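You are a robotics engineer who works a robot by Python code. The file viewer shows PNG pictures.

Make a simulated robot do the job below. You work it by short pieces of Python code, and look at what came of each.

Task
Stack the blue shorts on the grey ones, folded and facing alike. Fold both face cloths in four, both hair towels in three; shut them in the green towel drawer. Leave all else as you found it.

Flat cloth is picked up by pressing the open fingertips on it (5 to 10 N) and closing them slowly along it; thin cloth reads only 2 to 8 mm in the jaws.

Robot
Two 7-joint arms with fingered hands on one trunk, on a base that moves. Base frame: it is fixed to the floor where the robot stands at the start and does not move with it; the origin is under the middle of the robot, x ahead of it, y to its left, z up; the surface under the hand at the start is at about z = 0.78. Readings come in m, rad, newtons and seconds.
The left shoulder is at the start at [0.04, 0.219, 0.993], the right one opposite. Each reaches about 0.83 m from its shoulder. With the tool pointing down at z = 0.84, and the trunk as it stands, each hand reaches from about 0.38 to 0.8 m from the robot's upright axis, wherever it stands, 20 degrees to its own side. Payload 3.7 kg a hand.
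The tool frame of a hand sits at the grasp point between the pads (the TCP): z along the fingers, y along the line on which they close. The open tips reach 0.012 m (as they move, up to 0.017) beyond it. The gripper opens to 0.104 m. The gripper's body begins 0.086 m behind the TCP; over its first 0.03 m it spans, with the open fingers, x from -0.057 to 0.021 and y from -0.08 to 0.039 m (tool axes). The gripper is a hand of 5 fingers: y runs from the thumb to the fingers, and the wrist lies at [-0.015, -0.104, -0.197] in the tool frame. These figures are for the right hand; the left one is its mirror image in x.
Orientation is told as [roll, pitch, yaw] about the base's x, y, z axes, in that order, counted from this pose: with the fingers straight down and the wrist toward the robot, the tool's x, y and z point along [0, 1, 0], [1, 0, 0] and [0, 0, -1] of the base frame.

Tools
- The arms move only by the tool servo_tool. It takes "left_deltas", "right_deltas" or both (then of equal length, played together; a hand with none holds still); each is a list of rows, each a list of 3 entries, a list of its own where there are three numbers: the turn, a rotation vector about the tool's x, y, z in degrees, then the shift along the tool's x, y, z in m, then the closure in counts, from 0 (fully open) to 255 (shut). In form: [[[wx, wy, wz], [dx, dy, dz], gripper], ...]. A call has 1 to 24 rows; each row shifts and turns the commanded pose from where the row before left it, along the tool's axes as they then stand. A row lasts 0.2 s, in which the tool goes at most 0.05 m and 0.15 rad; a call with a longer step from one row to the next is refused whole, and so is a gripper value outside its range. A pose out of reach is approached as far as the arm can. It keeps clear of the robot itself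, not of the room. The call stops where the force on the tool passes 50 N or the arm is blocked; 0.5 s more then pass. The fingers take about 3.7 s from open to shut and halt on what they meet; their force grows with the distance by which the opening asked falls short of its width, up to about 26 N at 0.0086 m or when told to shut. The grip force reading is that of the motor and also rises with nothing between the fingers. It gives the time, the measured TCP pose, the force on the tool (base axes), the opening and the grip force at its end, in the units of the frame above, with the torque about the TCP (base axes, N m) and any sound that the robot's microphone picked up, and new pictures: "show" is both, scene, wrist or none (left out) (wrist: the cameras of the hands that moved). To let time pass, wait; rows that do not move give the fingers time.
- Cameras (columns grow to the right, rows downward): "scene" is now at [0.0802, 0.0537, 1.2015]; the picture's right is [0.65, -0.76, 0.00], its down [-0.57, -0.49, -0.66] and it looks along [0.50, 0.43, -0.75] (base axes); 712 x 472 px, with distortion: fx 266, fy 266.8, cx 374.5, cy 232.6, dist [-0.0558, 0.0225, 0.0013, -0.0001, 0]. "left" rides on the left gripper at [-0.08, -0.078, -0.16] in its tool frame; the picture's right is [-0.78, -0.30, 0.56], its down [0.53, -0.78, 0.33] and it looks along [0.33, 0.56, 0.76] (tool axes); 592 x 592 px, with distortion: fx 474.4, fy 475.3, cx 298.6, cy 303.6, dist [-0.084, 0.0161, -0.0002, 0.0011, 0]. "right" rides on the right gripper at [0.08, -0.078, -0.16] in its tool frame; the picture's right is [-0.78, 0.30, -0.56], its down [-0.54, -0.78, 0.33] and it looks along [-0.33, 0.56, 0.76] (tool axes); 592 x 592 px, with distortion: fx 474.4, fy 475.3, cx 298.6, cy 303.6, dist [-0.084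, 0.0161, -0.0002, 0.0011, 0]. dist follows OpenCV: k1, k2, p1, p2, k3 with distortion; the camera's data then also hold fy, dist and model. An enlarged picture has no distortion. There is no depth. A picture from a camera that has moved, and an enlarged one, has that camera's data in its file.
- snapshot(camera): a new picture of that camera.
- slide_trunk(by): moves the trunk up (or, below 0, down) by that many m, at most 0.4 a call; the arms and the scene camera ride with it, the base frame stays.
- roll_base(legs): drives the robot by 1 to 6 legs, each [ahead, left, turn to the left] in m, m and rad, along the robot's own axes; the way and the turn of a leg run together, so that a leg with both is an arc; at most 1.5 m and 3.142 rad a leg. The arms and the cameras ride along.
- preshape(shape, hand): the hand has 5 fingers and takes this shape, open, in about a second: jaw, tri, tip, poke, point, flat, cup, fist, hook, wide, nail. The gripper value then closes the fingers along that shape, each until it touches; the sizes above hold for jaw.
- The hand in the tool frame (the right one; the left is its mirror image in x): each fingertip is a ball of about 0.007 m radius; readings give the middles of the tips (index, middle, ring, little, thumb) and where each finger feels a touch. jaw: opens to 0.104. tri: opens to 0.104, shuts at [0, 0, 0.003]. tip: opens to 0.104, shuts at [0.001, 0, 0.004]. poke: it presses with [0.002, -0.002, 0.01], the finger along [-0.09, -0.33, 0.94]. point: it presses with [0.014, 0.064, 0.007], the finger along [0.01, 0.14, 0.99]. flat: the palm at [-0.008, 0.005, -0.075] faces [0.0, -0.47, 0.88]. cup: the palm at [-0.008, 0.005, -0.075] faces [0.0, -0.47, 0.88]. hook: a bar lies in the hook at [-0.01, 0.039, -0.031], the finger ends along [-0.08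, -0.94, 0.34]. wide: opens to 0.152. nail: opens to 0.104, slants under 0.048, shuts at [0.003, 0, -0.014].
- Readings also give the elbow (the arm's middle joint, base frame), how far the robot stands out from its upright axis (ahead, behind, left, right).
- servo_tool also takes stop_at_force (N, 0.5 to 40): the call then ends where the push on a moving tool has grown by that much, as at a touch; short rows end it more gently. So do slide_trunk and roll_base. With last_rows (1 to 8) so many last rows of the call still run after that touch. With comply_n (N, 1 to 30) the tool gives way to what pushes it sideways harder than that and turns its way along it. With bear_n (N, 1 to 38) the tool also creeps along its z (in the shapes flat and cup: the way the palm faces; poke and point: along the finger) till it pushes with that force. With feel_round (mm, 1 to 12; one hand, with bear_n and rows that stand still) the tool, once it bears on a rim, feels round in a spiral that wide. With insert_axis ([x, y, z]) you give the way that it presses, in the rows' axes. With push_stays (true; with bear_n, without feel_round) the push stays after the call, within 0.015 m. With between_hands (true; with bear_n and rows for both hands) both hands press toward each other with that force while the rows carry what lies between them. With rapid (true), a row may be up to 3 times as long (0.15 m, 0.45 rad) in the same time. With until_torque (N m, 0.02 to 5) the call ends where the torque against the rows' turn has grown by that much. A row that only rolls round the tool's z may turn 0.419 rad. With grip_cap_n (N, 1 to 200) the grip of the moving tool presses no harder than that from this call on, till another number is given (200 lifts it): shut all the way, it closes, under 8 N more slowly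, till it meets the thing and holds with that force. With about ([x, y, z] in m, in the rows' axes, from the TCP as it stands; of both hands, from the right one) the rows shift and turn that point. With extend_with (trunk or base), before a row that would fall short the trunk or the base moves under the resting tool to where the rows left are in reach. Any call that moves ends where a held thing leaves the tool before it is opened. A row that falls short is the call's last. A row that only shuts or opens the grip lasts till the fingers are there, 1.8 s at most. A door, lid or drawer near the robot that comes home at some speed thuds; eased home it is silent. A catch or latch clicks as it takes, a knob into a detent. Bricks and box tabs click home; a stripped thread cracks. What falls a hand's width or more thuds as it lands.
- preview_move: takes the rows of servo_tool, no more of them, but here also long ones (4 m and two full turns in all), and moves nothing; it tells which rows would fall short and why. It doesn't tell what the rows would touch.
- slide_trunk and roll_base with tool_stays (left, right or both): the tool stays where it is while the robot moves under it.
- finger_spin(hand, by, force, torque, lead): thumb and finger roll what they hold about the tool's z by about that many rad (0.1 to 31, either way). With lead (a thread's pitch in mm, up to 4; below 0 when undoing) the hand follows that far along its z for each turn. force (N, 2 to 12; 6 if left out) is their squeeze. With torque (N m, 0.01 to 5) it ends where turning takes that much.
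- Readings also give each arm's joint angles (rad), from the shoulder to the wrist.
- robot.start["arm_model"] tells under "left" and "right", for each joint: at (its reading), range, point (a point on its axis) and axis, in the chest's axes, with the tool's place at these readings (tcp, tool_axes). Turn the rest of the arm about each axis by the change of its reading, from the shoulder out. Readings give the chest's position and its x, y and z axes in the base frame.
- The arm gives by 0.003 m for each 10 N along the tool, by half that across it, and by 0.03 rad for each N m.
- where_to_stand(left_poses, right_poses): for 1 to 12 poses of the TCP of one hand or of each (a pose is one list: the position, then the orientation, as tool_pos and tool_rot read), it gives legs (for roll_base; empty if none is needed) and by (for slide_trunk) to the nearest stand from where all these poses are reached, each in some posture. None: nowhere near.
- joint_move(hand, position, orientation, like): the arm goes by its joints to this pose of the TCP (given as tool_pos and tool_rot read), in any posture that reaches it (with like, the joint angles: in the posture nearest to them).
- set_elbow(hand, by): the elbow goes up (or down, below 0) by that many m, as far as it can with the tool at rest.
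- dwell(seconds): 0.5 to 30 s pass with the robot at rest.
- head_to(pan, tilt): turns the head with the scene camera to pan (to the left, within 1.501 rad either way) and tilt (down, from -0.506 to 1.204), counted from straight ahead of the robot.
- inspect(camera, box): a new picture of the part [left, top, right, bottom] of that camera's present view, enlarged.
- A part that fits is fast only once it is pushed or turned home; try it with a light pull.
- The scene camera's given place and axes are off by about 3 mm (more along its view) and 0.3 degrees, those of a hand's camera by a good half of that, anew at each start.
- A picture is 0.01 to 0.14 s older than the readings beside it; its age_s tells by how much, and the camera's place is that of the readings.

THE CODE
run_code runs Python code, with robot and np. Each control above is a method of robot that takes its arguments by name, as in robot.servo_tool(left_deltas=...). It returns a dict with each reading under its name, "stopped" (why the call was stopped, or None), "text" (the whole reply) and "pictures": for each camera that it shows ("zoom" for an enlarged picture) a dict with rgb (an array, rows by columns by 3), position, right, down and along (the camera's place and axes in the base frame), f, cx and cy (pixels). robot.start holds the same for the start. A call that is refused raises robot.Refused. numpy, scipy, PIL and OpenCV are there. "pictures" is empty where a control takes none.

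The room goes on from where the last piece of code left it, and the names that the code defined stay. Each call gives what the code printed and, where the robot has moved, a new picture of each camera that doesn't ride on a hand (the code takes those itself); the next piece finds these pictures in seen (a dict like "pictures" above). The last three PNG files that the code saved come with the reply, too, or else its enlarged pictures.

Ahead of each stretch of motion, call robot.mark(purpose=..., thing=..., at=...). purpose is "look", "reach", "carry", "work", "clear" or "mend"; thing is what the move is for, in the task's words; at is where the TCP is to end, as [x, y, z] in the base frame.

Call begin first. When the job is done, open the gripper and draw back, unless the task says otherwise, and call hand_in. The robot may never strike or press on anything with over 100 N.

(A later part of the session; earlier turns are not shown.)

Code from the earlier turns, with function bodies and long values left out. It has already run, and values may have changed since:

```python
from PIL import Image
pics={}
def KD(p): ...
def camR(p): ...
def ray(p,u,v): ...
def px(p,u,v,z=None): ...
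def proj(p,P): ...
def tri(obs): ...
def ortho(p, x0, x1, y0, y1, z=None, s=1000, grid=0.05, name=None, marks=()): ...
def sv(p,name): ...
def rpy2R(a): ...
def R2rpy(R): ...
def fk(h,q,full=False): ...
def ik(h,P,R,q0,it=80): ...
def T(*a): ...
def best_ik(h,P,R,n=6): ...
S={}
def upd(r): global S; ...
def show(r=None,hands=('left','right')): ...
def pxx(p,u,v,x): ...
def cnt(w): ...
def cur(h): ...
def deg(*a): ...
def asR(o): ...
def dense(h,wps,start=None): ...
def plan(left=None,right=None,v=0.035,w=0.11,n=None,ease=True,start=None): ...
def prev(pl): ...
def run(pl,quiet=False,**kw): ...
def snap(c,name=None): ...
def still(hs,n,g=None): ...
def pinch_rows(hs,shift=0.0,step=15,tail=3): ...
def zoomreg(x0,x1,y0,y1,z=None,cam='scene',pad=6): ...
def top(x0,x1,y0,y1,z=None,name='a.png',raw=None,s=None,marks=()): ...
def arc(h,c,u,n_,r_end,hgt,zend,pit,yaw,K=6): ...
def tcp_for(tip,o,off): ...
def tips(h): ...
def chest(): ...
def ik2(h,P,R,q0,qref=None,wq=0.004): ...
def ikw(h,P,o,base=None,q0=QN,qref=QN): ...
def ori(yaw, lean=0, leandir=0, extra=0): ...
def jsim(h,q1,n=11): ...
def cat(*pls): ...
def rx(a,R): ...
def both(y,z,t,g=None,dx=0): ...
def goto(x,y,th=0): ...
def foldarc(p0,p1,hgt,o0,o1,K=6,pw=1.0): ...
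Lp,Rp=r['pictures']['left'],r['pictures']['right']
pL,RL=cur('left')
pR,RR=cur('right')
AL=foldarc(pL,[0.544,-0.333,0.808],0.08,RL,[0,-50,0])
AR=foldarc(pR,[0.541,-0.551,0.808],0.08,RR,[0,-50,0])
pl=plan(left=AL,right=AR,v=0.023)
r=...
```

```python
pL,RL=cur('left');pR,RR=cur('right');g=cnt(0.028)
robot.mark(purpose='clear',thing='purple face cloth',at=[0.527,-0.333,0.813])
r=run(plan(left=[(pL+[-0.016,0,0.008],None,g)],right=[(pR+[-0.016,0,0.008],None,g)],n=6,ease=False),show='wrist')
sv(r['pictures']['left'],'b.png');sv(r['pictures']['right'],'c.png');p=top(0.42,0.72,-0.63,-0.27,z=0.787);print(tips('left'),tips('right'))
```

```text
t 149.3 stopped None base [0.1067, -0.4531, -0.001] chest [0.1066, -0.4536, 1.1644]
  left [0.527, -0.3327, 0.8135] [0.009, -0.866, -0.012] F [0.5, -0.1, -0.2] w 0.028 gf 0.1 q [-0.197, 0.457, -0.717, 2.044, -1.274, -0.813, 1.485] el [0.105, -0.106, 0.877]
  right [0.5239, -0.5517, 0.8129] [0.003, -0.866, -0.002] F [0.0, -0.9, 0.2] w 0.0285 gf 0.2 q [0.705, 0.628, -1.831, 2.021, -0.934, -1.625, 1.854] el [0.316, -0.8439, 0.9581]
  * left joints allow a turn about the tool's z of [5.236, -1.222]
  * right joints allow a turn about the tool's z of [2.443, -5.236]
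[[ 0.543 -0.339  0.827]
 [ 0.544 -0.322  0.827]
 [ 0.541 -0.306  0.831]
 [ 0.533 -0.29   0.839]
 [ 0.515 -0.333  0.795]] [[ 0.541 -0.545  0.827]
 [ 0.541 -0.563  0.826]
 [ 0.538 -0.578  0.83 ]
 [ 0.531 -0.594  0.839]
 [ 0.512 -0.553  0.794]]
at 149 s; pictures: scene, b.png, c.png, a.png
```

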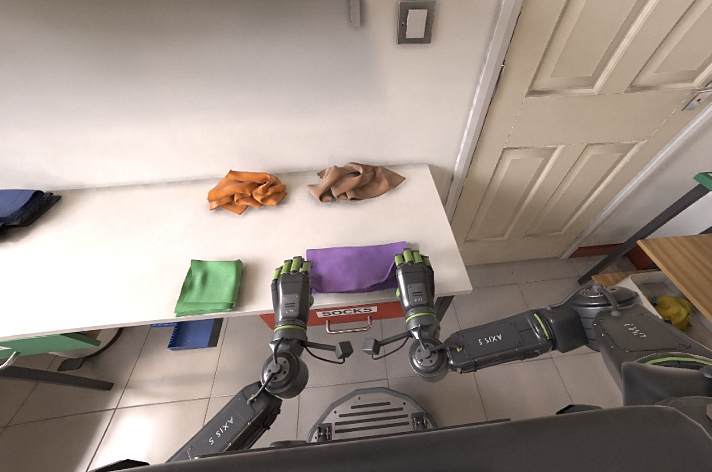

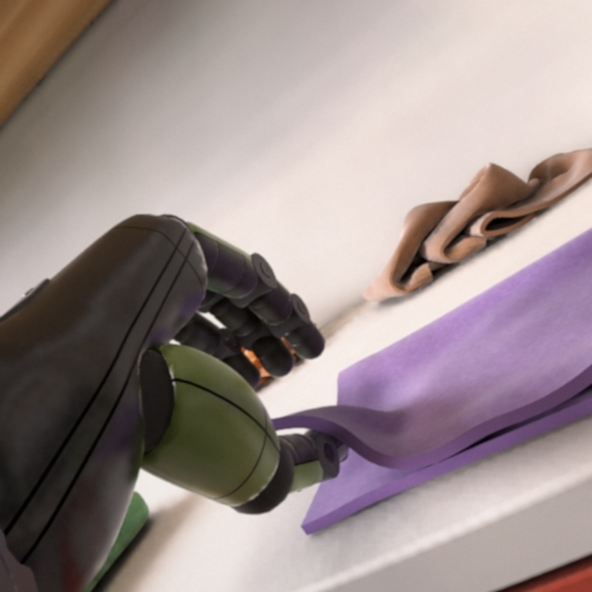

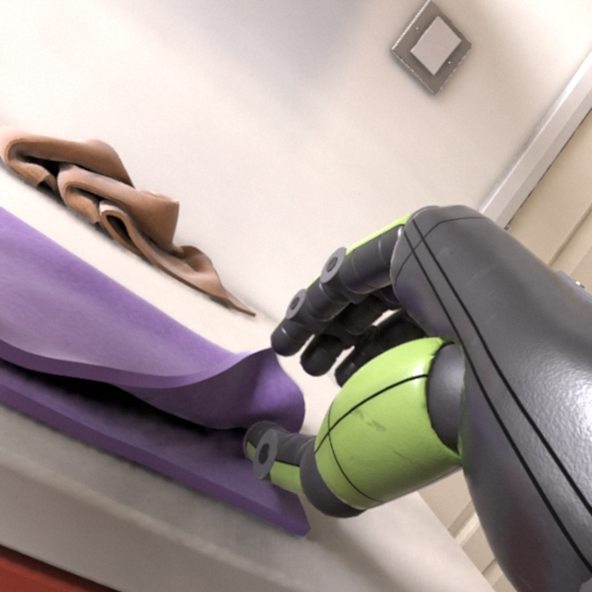

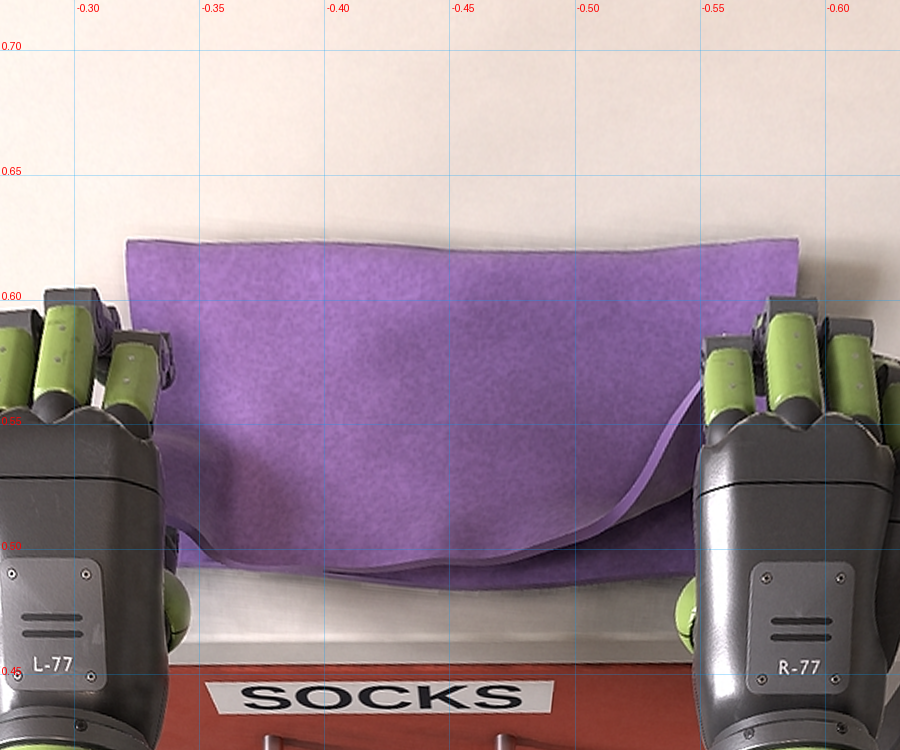

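```python
pL,RL=cur('left');pR,RR=cur('right');g=cnt(0.045)
oS=[0,12,0];offS=[-0.002,0.030,0.0037]
wl=[(pL+[-0.02,0.033,0.004],None,cnt(0.032)),([0.51,-0.285,0.865],[0,-32,-10],cnt(0.036)),([0.535,-0.29,0.885],[0,-10,-45],g)]
wr=[(pR+[-0.004,0,0.012],[0,-35,0],cnt(0.036)),(tcp_for([0.57,-0.56,0.835],[0,-10,0],offS),[0,-10,0],g),(tcp_for([0.592,-0.562,0.812],oS,offS),oS,g)]
pl=plan(left=wl,right=wr,v=0.03,w=0.13)
if prev(pl):
    robot.mark(purpose='mend',thing='purple face cloth',at=[float(x) for x in wr[-1][0]])
    r=run(pl,show='wrist');Rp=r['pictures']['right'];sv(Rp,'c.png');sv(r['pictures']['left'],'b.png');p=top(0.42,0.72,-0.63,-0.27,z=0.787);print(tips('right'))
```

```text
13 rows: every row is in reach
left fingertips at the last pose, as now bent (base frame): [[0.546, -0.309, 0.884], [0.558, -0.297, 0.884], [0.569, -0.286, 0.888], [0.58, -0.274, 0.9], [0.52, -0.275, 0.878]]
right fingertips at the last pose, as now bent (base frame): [[0.583, -0.554, 0.813], [0.583, -0.571, 0.813], [0.585, -0.587, 0.817], [0.589, -0.602, 0.828], [0.541, -0.561, 0.823]]
t 153.2 stopped None base [0.1067, -0.4531, -0.001] chest [0.1084, -0.4529, 1.1645]
  left [0.5342, -0.2898, 0.8845] [0.0, -0.182, -0.78] F [0.3, -0.1, -0.1] w 0.0442 gf 0.1 q [0.688, 1.107, -0.925, 2.173, 1.025, -0.812, 0.209] el [0.2561, 0.0419, 1.0518]
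  right [0.563, -0.5597, 0.8217] [0.004, 0.208, 0.002] F [0.1, 0.1, -0.4] w 0.0442 gf 0.0 q [1.07, 0.634, -1.381, 1.901, 0.742, -1.436, 1.246] el [0.382, -0.845, 1.0399]
  * left joints allow a turn about the tool's z of [3.491, -1.396]
  * right joints allow a turn about the tool's z of [2.094, -3.665]
[[ 0.591 -0.554  0.812]
 [ 0.592 -0.571  0.811]
 [ 0.592 -0.586  0.815]
 [ 0.597 -0.601  0.827]
 [ 0.534 -0.559  0.824]]
at 153 s; pictures: scene, c.png, b.png, a.png
```

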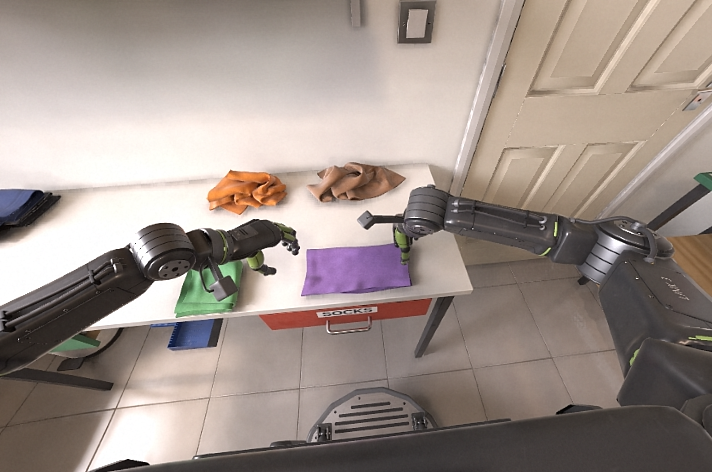

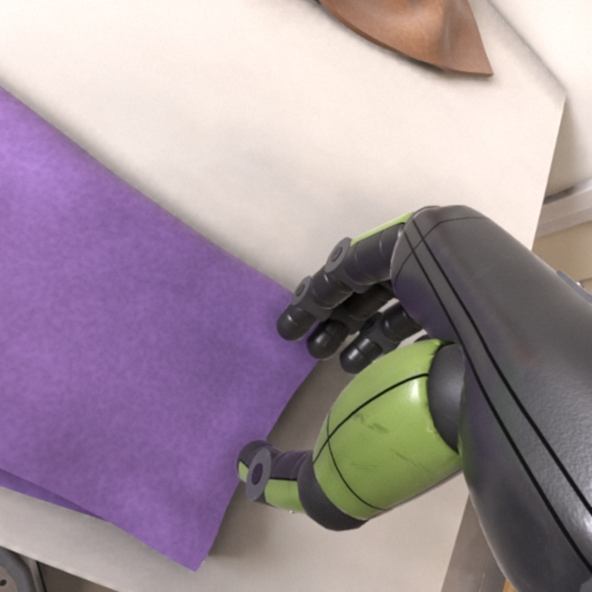

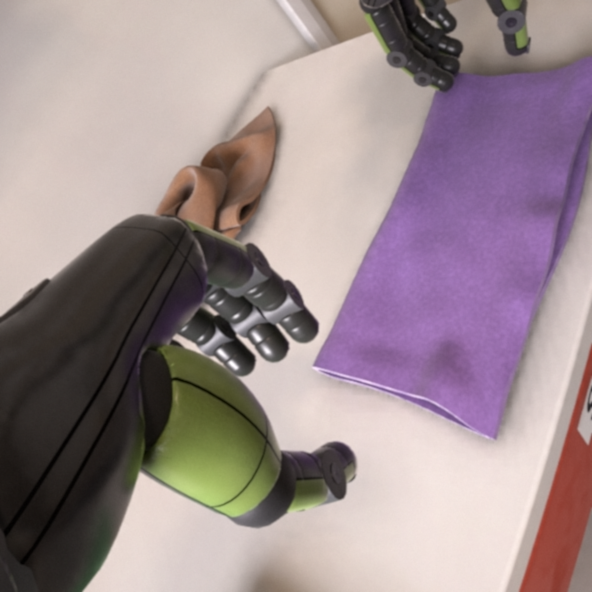

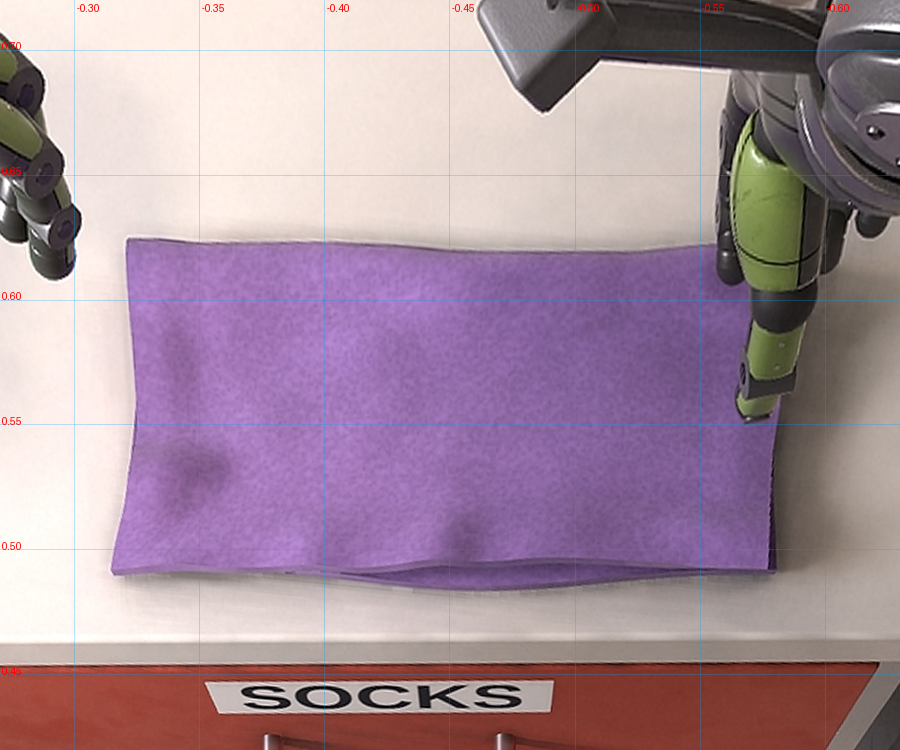

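```python
pR,RR=cur('right');g=cnt(0.045);oL=ori(-90)
wl=[([0.548,-0.37,0.88],[0,-5,-65],g),([0.56,-0.49,0.865],[0,0,-85],g),([0.563,-0.56,0.822],oL,g)]
wr=[(pR+[0,-0.06,0.06],[0,6,0],g),([0.57,-0.74,0.90],[0,0,0],g),([0.57,-0.79,0.91],[0,0,0],g)]
pl=plan(left=wl,right=wr,v=0.035,w=0.13)
if prev(pl):
    robot.mark(purpose='reach',thing='purple face cloth',at=[0.563,-0.56,0.822])
    r=run(pl,show='wrist');Lp=r['pictures']['left']
    ortho(Lp,0.46,0.66,-0.64,-0.44,z=0.786,s=3500,grid=0.01,name='b.png',marks=tips('left'))
```

```text
11 rows: every row is in reach
left fingertips at the last pose, as now bent (base frame): [[0.556, -0.589, 0.817], [0.573, -0.589, 0.817], [0.589, -0.59, 0.821], [0.605, -0.591, 0.833], [0.563, -0.53, 0.818]]
right fingertips at the last pose, as now bent (base frame): [[0.599, -0.784, 0.907], [0.6, -0.801, 0.907], [0.6, -0.817, 0.911], [0.602, -0.832, 0.923], [0.54, -0.79, 0.908]]
t 156.6 stopped None base [0.1067, -0.4531, -0.001] chest [0.1091, -0.4558, 1.165]
  left [0.563, -0.5594, 0.8216] [-0.003, 0.007, -1.571] F [0.3, 0.1, 0.0] w 0.0442 gf 0.0 q [1.03, 0.152, -1.239, 1.335, 1.325, -1.096, -0.565] el [0.4219, -0.206, 1.008]
  right [0.5701, -0.7896, 0.9102] [-0.005, 0.002, -0.002] F [0.3, -0.3, -0.4] w 0.0442 gf 0.0 q [1.08, 1.337, -1.213, 2.068, 0.939, -1.054, 0.853] el [0.23, -0.9769, 1.129]
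  * left joints allow a turn about the tool's z of [1.047, -2.269]
  * right joints allow a turn about the tool's z of [2.269, -3.491]
at 157 s; pictures: scene, b.png
```

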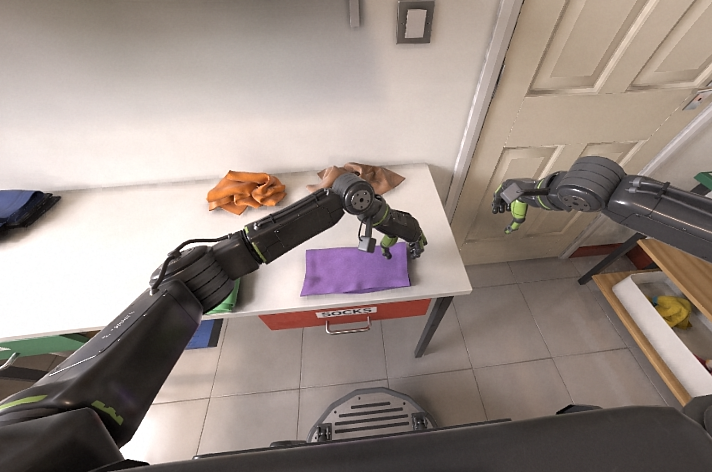

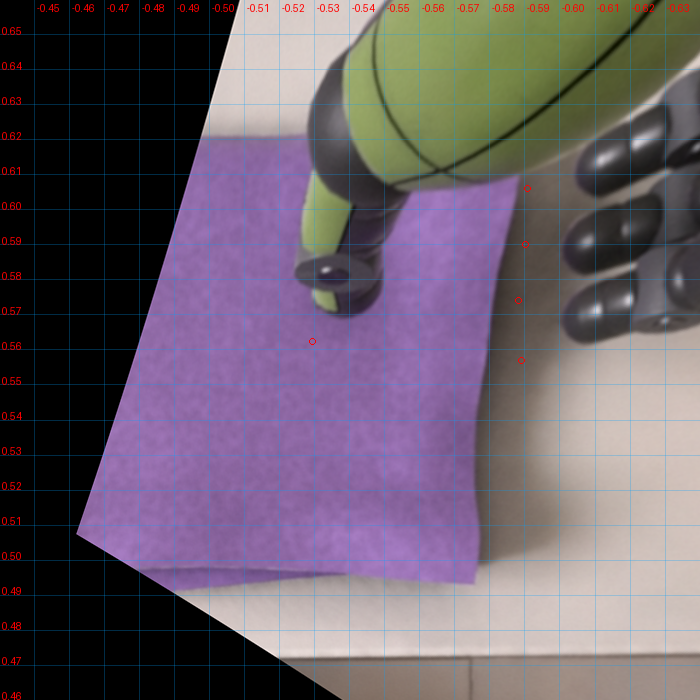

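```python
oL=ori(-90,0,0,3)
robot.mark(purpose='reach',thing='purple face cloth',at=[0.553,-0.56,0.795])
r=run(plan(left=[([0.553,-0.56,0.799],oL)],v=0.015),quiet=True)
robot.mark(purpose='work',thing='purple face cloth',at=[0.553,-0.54,0.793])
r=run(cat(still(['left'],7),pinch_rows(['left'],-0.022,step=13)),bear_n=6,grip_cap_n=14,show='wrist')
sv(r['pictures']['left'],'b.png');p=top(0.42,0.72,-0.63,-0.27,z=0.787);print(r['left_fingertips'])
```

```text
t 162.0 stopped None base [0.1067, -0.4531, -0.001] chest [0.1078, -0.4557, 1.1653]
  left [0.5535, -0.5395, 0.7913] [0.002, 0.044, -1.571] F [0.9, -0.6, 8.3] w 0.0138 gf 13.8 q [0.983, 0.194, -1.267, 1.363, 1.285, -1.079, -0.574] el [0.4119, -0.1931, 0.9959]
  * left_mean force [0.66, -1.11, 6.83]
  * right_mean force [0.36, -0.04, -0.37]
  * left joints allow a turn about the tool's z of [1.047, -2.269]
[[-0.0065, 0.0135, 0.0035], [0.0125, 0.0145, 0.0039], [0.0273, 0.0095, 0.0002], [0.0434, 0.012, -0.0119], [-0.0017, -0.0062, 0.0003]]
at 162 s; pictures: scene, b.png, a.png
```

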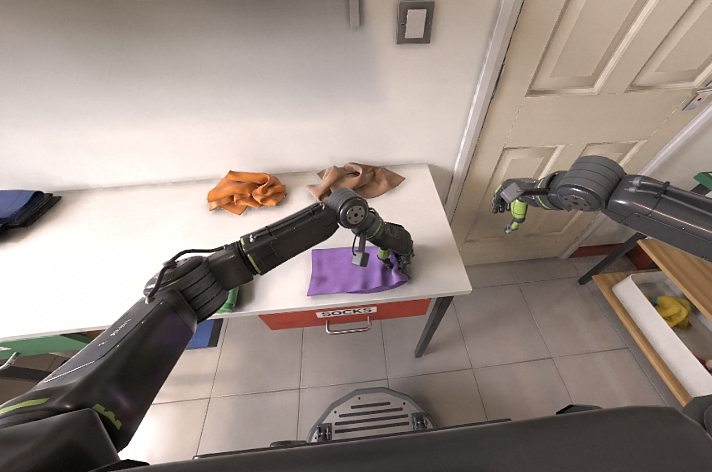

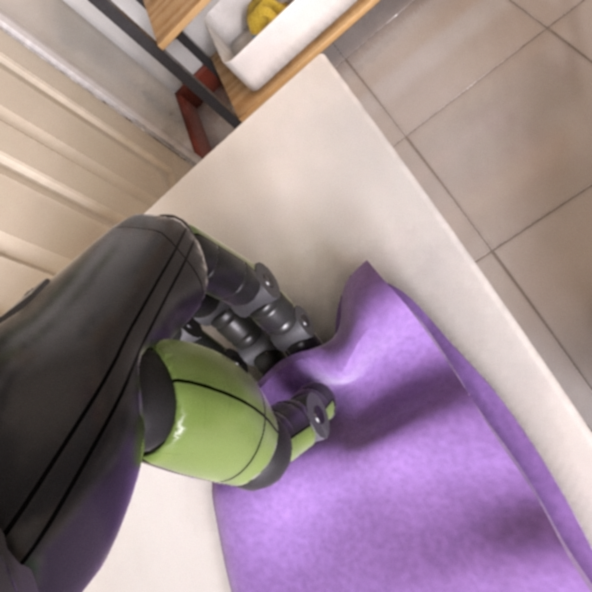

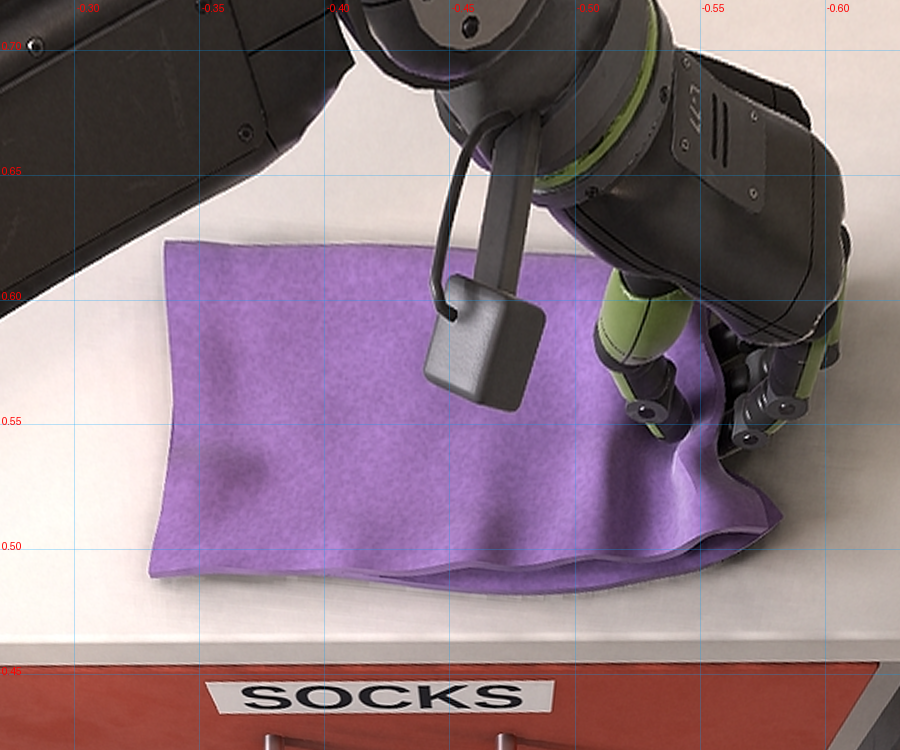

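```python
pL,RL=cur('left')
fa=foldarc(pL,[0.547,-0.379,0.822],0.08,RL,ori(-90,0,0,-48))
pl=plan(left=fa,v=0.023)
if prev(pl):
    robot.mark(purpose='work',thing='purple face cloth',at=[0.547,-0.379,0.822])
    r=run(pl,show='wrist')
    sv(r['pictures']['left'],'b.png');p=top(0.42,0.72,-0.57,-0.27,z=0.795,raw='c.png')
```

```text
13 rows: every row is in reach
left fingertips at the last pose, as now bent (base frame): [[0.541, -0.389, 0.826], [0.559, -0.39, 0.826], [0.574, -0.385, 0.826], [0.59, -0.377, 0.835], [0.545, -0.374, 0.814]]
t 165.1 stopped None base [0.1067, -0.4531, -0.001] chest [0.1084, -0.4546, 1.1654]
  left [0.5465, -0.3777, 0.8189] [-0.009, -0.834, -1.566] F [0.3, 0.1, 0.0] w 0.007 gf 14.4 q [0.464, 0.56, -0.628, 1.293, 2.234, -1.222, -1.67] el [0.2851, -0.0761, 0.9268]
  * left joints allow a turn about the tool's z of [1.745, -1.047]
at 165 s; pictures: scene, b.png, a.png, c.png
```

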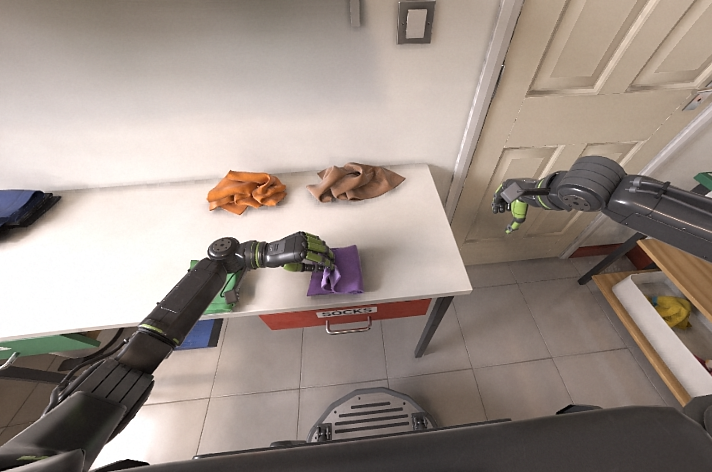

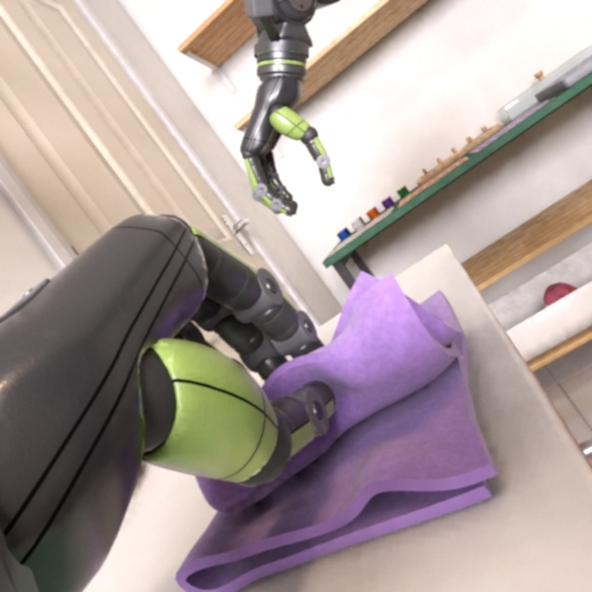

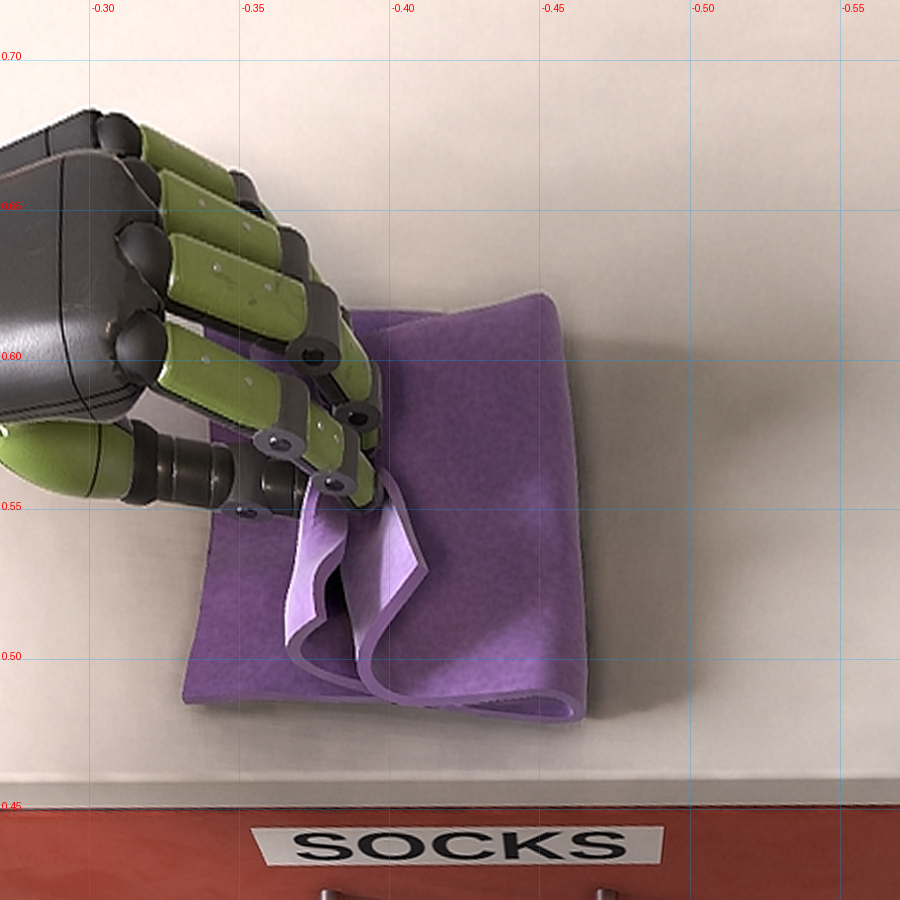

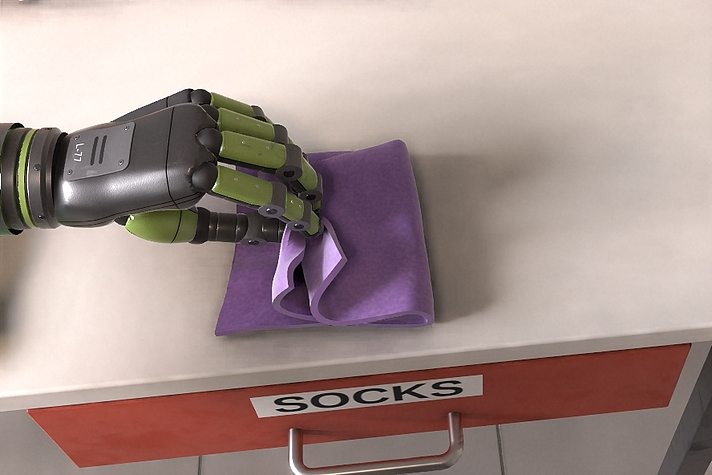

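```python
pL,RL=cur('left')
robot.mark(purpose='clear',thing='purple face cloth',at=[0.547,-0.30,0.825])
pl=cat(plan(left=[(pL+[0,0.018,0.010],None,cnt(0.038))],n=7,ease=False))
r=run(pl,quiet=True);pL,RL=cur('left')
r=run(plan(left=[(pL+[0,0.03,-0.003],ori(-90,0,0,-42)),(pL+[0,0.062,-0.002],ori(-90,0,0,-35))],v=0.018),show='wrist')
sv(r['pictures']['left'],'b.png');p=top(0.42,0.72,-0.57,-0.27,z=0.795,raw='c.png')
```

```text
t 168.9 stopped None base [0.1067, -0.4531, -0.001] chest [0.1083, -0.4543, 1.1658]
  left [0.5469, -0.2974, 0.8265] [0.002, -0.609, -1.573] F [0.2, 0.0, -0.1] w 0.038 gf 0.1 q [0.517, 0.759, -0.644, 1.384, 2.157, -1.251, -1.559] el [0.2789, -0.0253, 0.967]
  * left joints allow a turn about the tool's z of [1.92, -0.873]
at 169 s; pictures: scene, b.png, a.png, c.png
```

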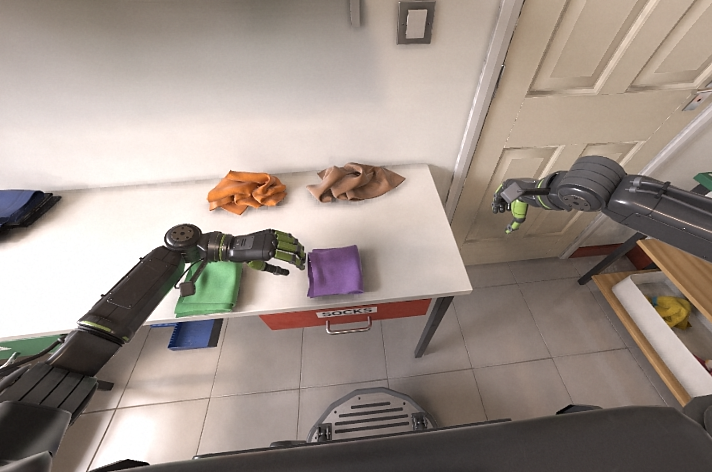

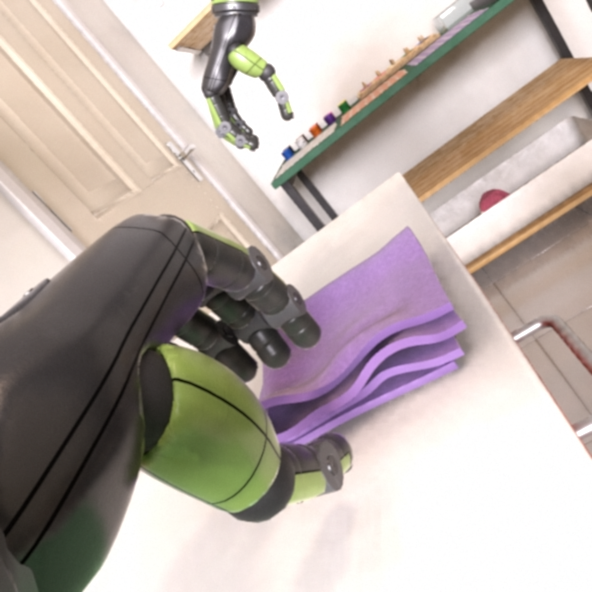

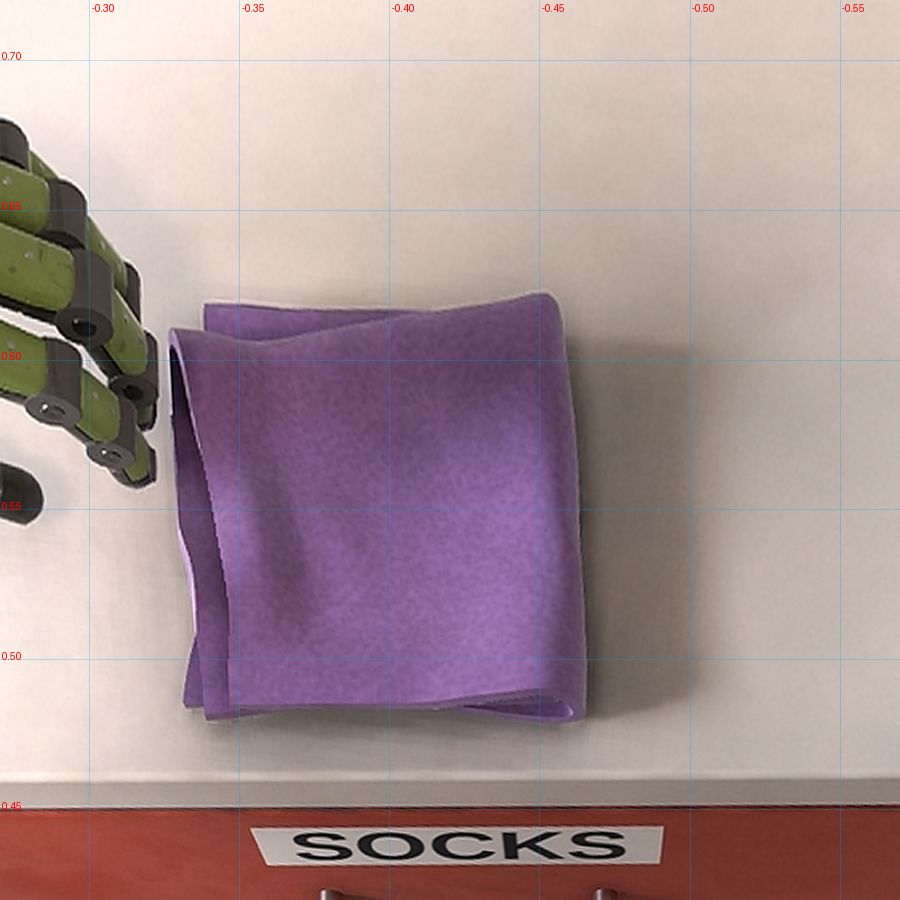

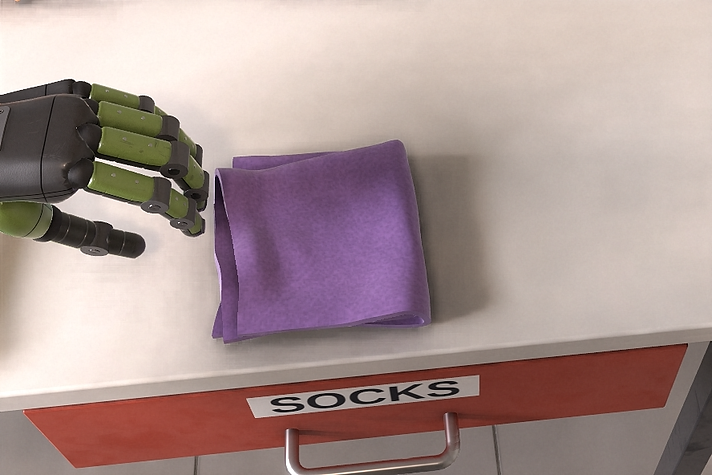

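```python
t1=zoomreg(0.78,0.98,-0.65,-0.29,z=0.80);sv(t1,'a.png');pics['t1']=t1
o1=zoomreg(0.76,0.98,-0.27,0.02,z=0.80);sv(o1,'b.png');pics['o1']=o1
Rp=snap('right');sv(Rp,'c.png')
```

```text
at 169 s; pictures: a.png, b.png, c.png
```

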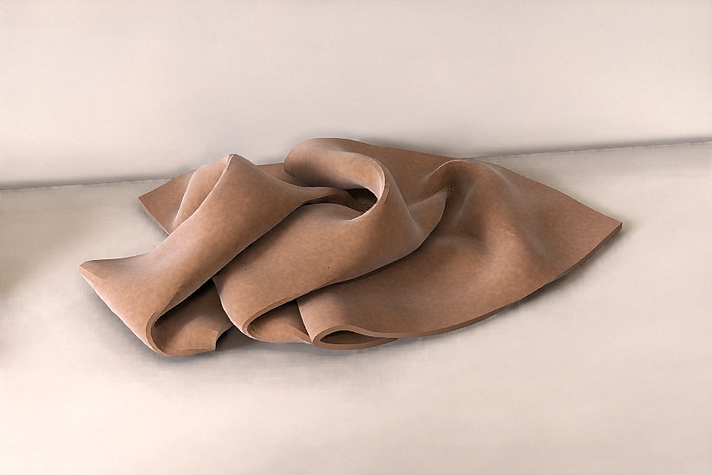

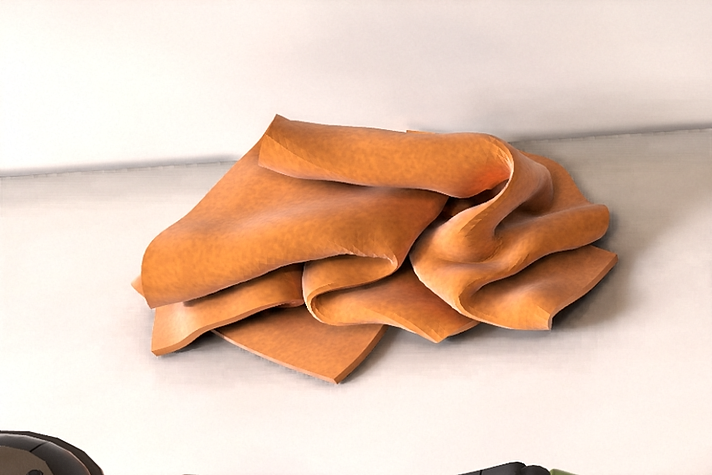

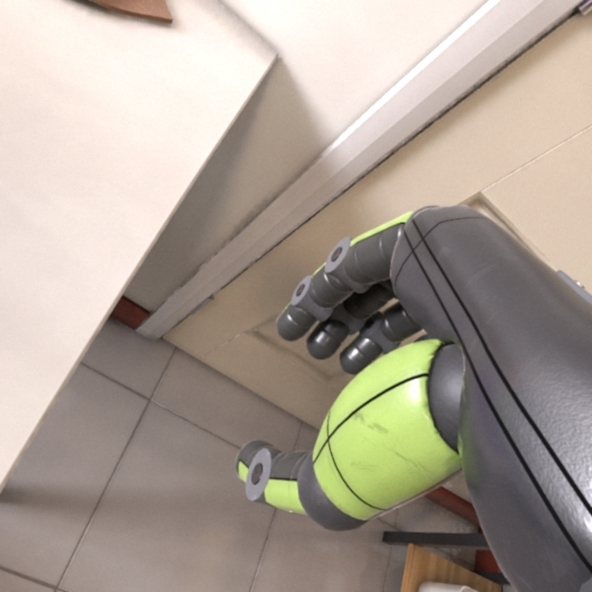

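```python
def crop(p,box,k=3,name=None):
    I=Image.fromarray(p['rgb']).crop(box);I=I.resize((I.width*k,I.height*k),Image.LANCZOS)
    if name:I.save(name)
    return I
crop(pics['tanL'],(150,0,592,260),2,'a.png');crop(pics['tanR'],(40,0,500,260),2,'b.png')
z=zoomreg(0.80,0.97,-0.57,-0.33,z=0.81,pad=2);sv(z,'c.png');pics['t2']=z
```

```text
at 169 s; pictures: a.png, b.png, c.png
```

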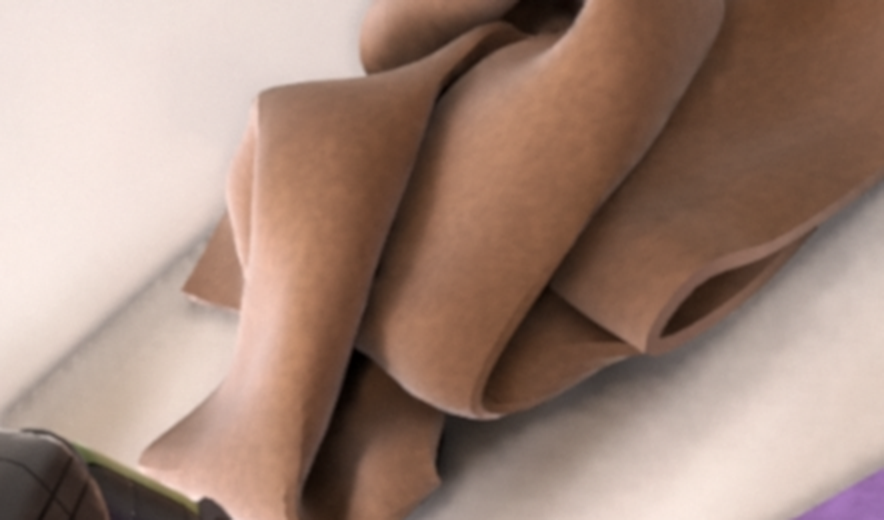

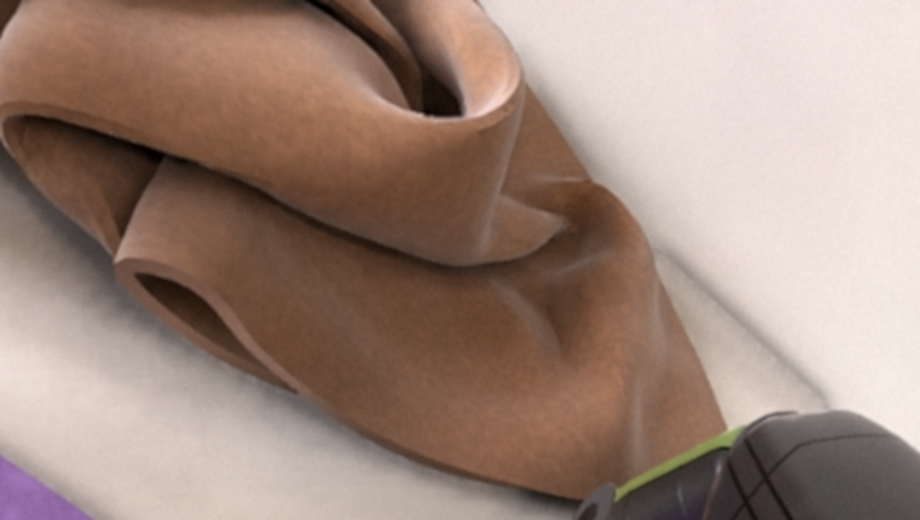

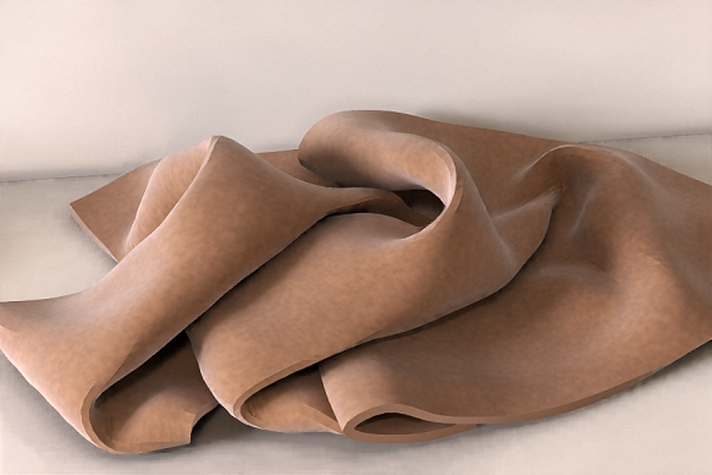

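```python
pL,RL=cur('left');g=cnt(0.038)
robot.mark(purpose='reach',thing='tan hair towel',at=[0.885,-0.61,0.83])
r=run(plan(left=[(pL+[0,0.02,0.05],ori(-80,0,0,-25)),([0.53,-0.2,0.93],[0,-10,-35],cnt(0.06))],right=[([0.62,-0.74,0.90],[0,0,-15],g),([0.70,-0.68,0.89],[0,0,-35],g)],v=0.04,w=0.135),quiet=True)
r=goto(0.22,-0.42)
p=top(0.76,1.0,-0.72,-0.48,z=0.782,raw='b.png');sv(snap('right'),'c.png')
```

```text
t 173.9 stopped None base [0.2186, -0.4218, -0.001] chest [0.2226, -0.4197, 1.1657]
  left [0.6423, -0.1663, 0.9294] [-0.005, -0.178, -0.609] F [0.1, -0.1, -0.1] w 0.0587 gf 0.2 q [0.51, 1.391, -0.651, 2.215, 1.222, -0.744, 0.201] el [0.3081, 0.1089, 1.114]
  right [0.8134, -0.6466, 0.8898] [0.0, 0.0, -0.609] F [0.3, 0.4, -0.2] w 0.0387 gf 0.2 q [1.183, 0.621, -1.243, 1.546, 0.613, -1.573, 1.442] el [0.5111, -0.8091, 1.0712]
at 174 s; pictures: scene, a.png, b.png, c.png
```

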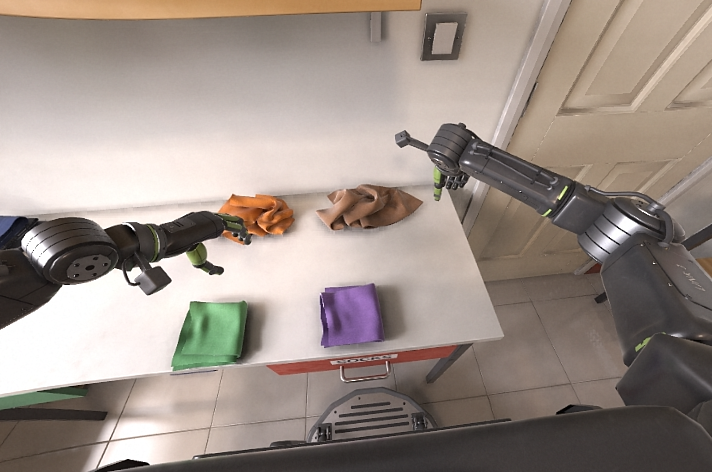

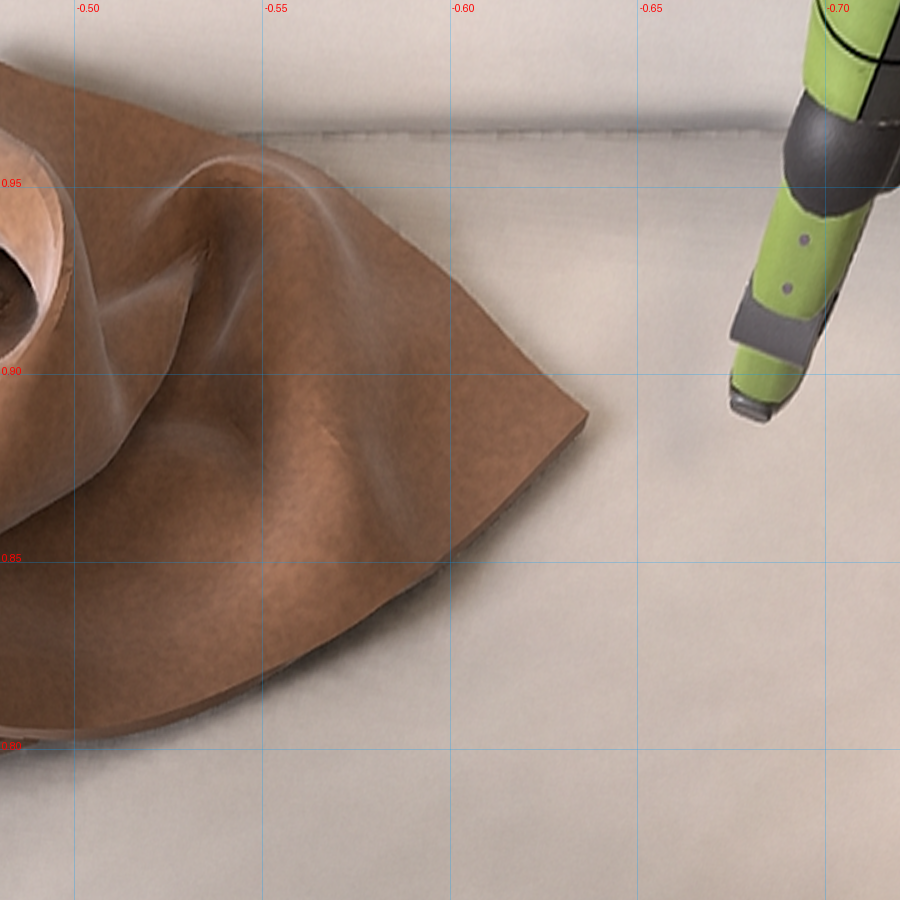

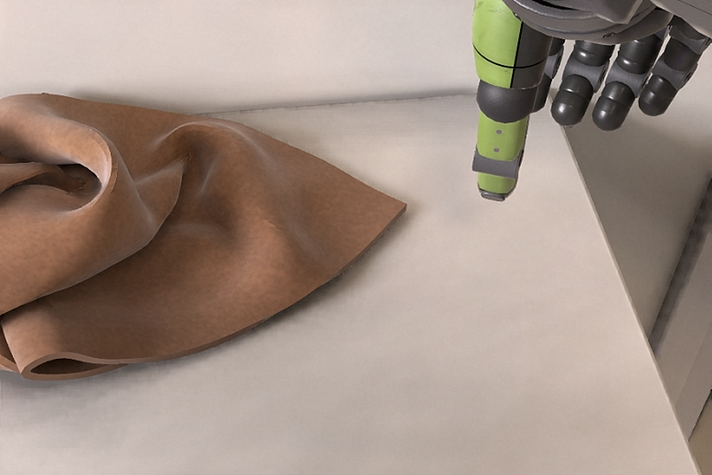

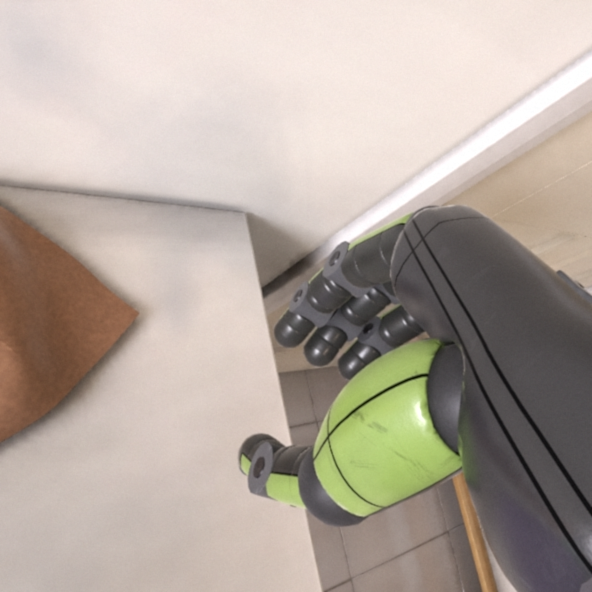

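```python
Rp=snap('right');sc=snap('scene')
A_=px(Rp,139,313,0.782);Bk=px(Rp,40,235,0.783);Fr=px(Rp,50,405,0.782)
eb=(Bk-A_)[:2];eb/=np.linalg.norm(eb);ef=(Fr-A_)[:2];ef/=np.linalg.norm(ef);print(A_,eb,ef)
th=A_[:2]+0.024*eb+0.040*ef;yaw=-50;dv=np.array([np.cos(np.radians(yaw)),np.sin(np.radians(yaw))])
tc=th+dv*0.026;print('thumb',th,'tcp',tc,'fingers',th+dv*0.053)
print('shelf end',px(sc,420,8,1.309),'bracket',pxx(sc,376,40,0.96))
oA=[0,0,yaw]
pl=plan(right=[([tc[0]-0.01,tc[1]-0.01,0.84],oA),([tc[0],tc[1],0.797],oA)],v=0.025);prev(pl)
for P,o in(([0.80,-0.63,1.0],[0,-10,-40]),([0.70,-0.62,1.2],[0,-30,-10]),([0.62,-0.60,1.36],[0,-45,0]),([0.62,-0.45,1.36],[0,-45,30])):
    print(P,ikw('right',P,o,q0=S['right_joint angles']))
```

```text
[ 0.882 -0.625  0.782] [0.669 0.743] [-0.682  0.732]
thumb [ 0.871 -0.578] tcp [ 0.888 -0.598] fingers [ 0.905 -0.618]
shelf end [ 0.642 -0.504  1.309] bracket [ 0.96  -0.494  1.197]
7 rows: every row is in reach
right fingertips at the last pose, as now bent (base frame): [[0.909, -0.614, 0.793], [0.896, -0.625, 0.793], [0.885, -0.636, 0.797], [0.874, -0.647, 0.809], [0.871, -0.577, 0.794]]
[0.8, -0.63, 1.0] (array([ 1.18 ,  0.498, -0.992,  1.701,  0.359, -1.957,  1.368]), np.float64(0.00048451329378060016), array([ 0.531, -0.778,  1.066]))
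[0.7, -0.62, 1.2] (array([ 1.474,  0.748, -0.816,  2.268,  0.672, -1.957,  1.101]), np.float64(0.00037683923832165046), array([ 0.504, -0.846,  1.155]))
[0.62, -0.6, 1.36] (array([ 1.917,  0.743, -0.719,  2.255,  0.958, -1.957,  1.049]), np.float64(0.00033327409194982345), array([ 0.485, -0.846,  1.262]))
[0.62, -0.45, 1.36] (array([ 1.605,  0.195, -0.399,  2.156,  0.78 , -1.903,  0.714]), np.float64(0.0001552675310642766), array([ 0.574, -0.695,  1.195]))
at 174 s; pictures: scene
```

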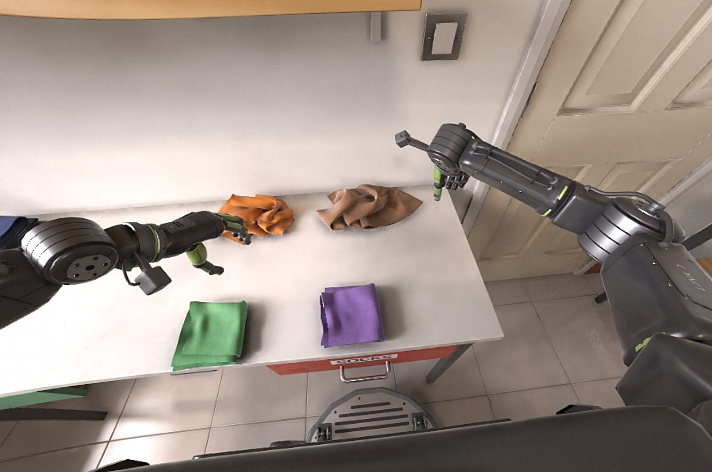

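```python
robot.mark(purpose='reach',thing='tan hair towel',at=[float(tc[0]),float(tc[1]),0.792])
r=run(pl,quiet=True)
robot.mark(purpose='work',thing='tan hair towel',at=[0.876,-0.584,0.79])
r=run(cat(still(['right'],7),pinch_rows(['right'],-0.018,step=13)),bear_n=6,grip_cap_n=18,show='wrist')
sv(r['pictures']['right'],'b.png');sv(zoomreg(0.78,0.98,-0.68,-0.40,z=0.80),'a.png');print(r['right_fingertips'])
```

```text
t 179.5 stopped None base [0.2185, -0.4218, -0.001] chest [0.2217, -0.4191, 1.1659]
  right [0.8779, -0.5852, 0.7871] [0.004, -0.011, -0.871] F [1.9, -2.3, 7.2] w 0.0115 gf 18.4 q [1.133, 0.14, -1.269, 0.78, 0.436, -1.393, 1.595] el [0.549, -0.6648, 1.037]
  * left_mean force [0.29, 0.01, -0.18]
  * right_mean force [1.4, -2.48, 7.01]
  * right_touch [[0.0104, 0.0137, 0.0121], None, None, None, None]
  * right joints allow a turn about the tool's z of [0.175, -1.92]
[[0.006, 0.0128, 0.0039], [-0.011, 0.0143, 0.0051], [-0.0276, 0.0078, 0.0004], [-0.0431, 0.01, -0.012], [0.0023, -0.004, -0.0013]]
at 180 s; pictures: scene, b.png, a.png
```

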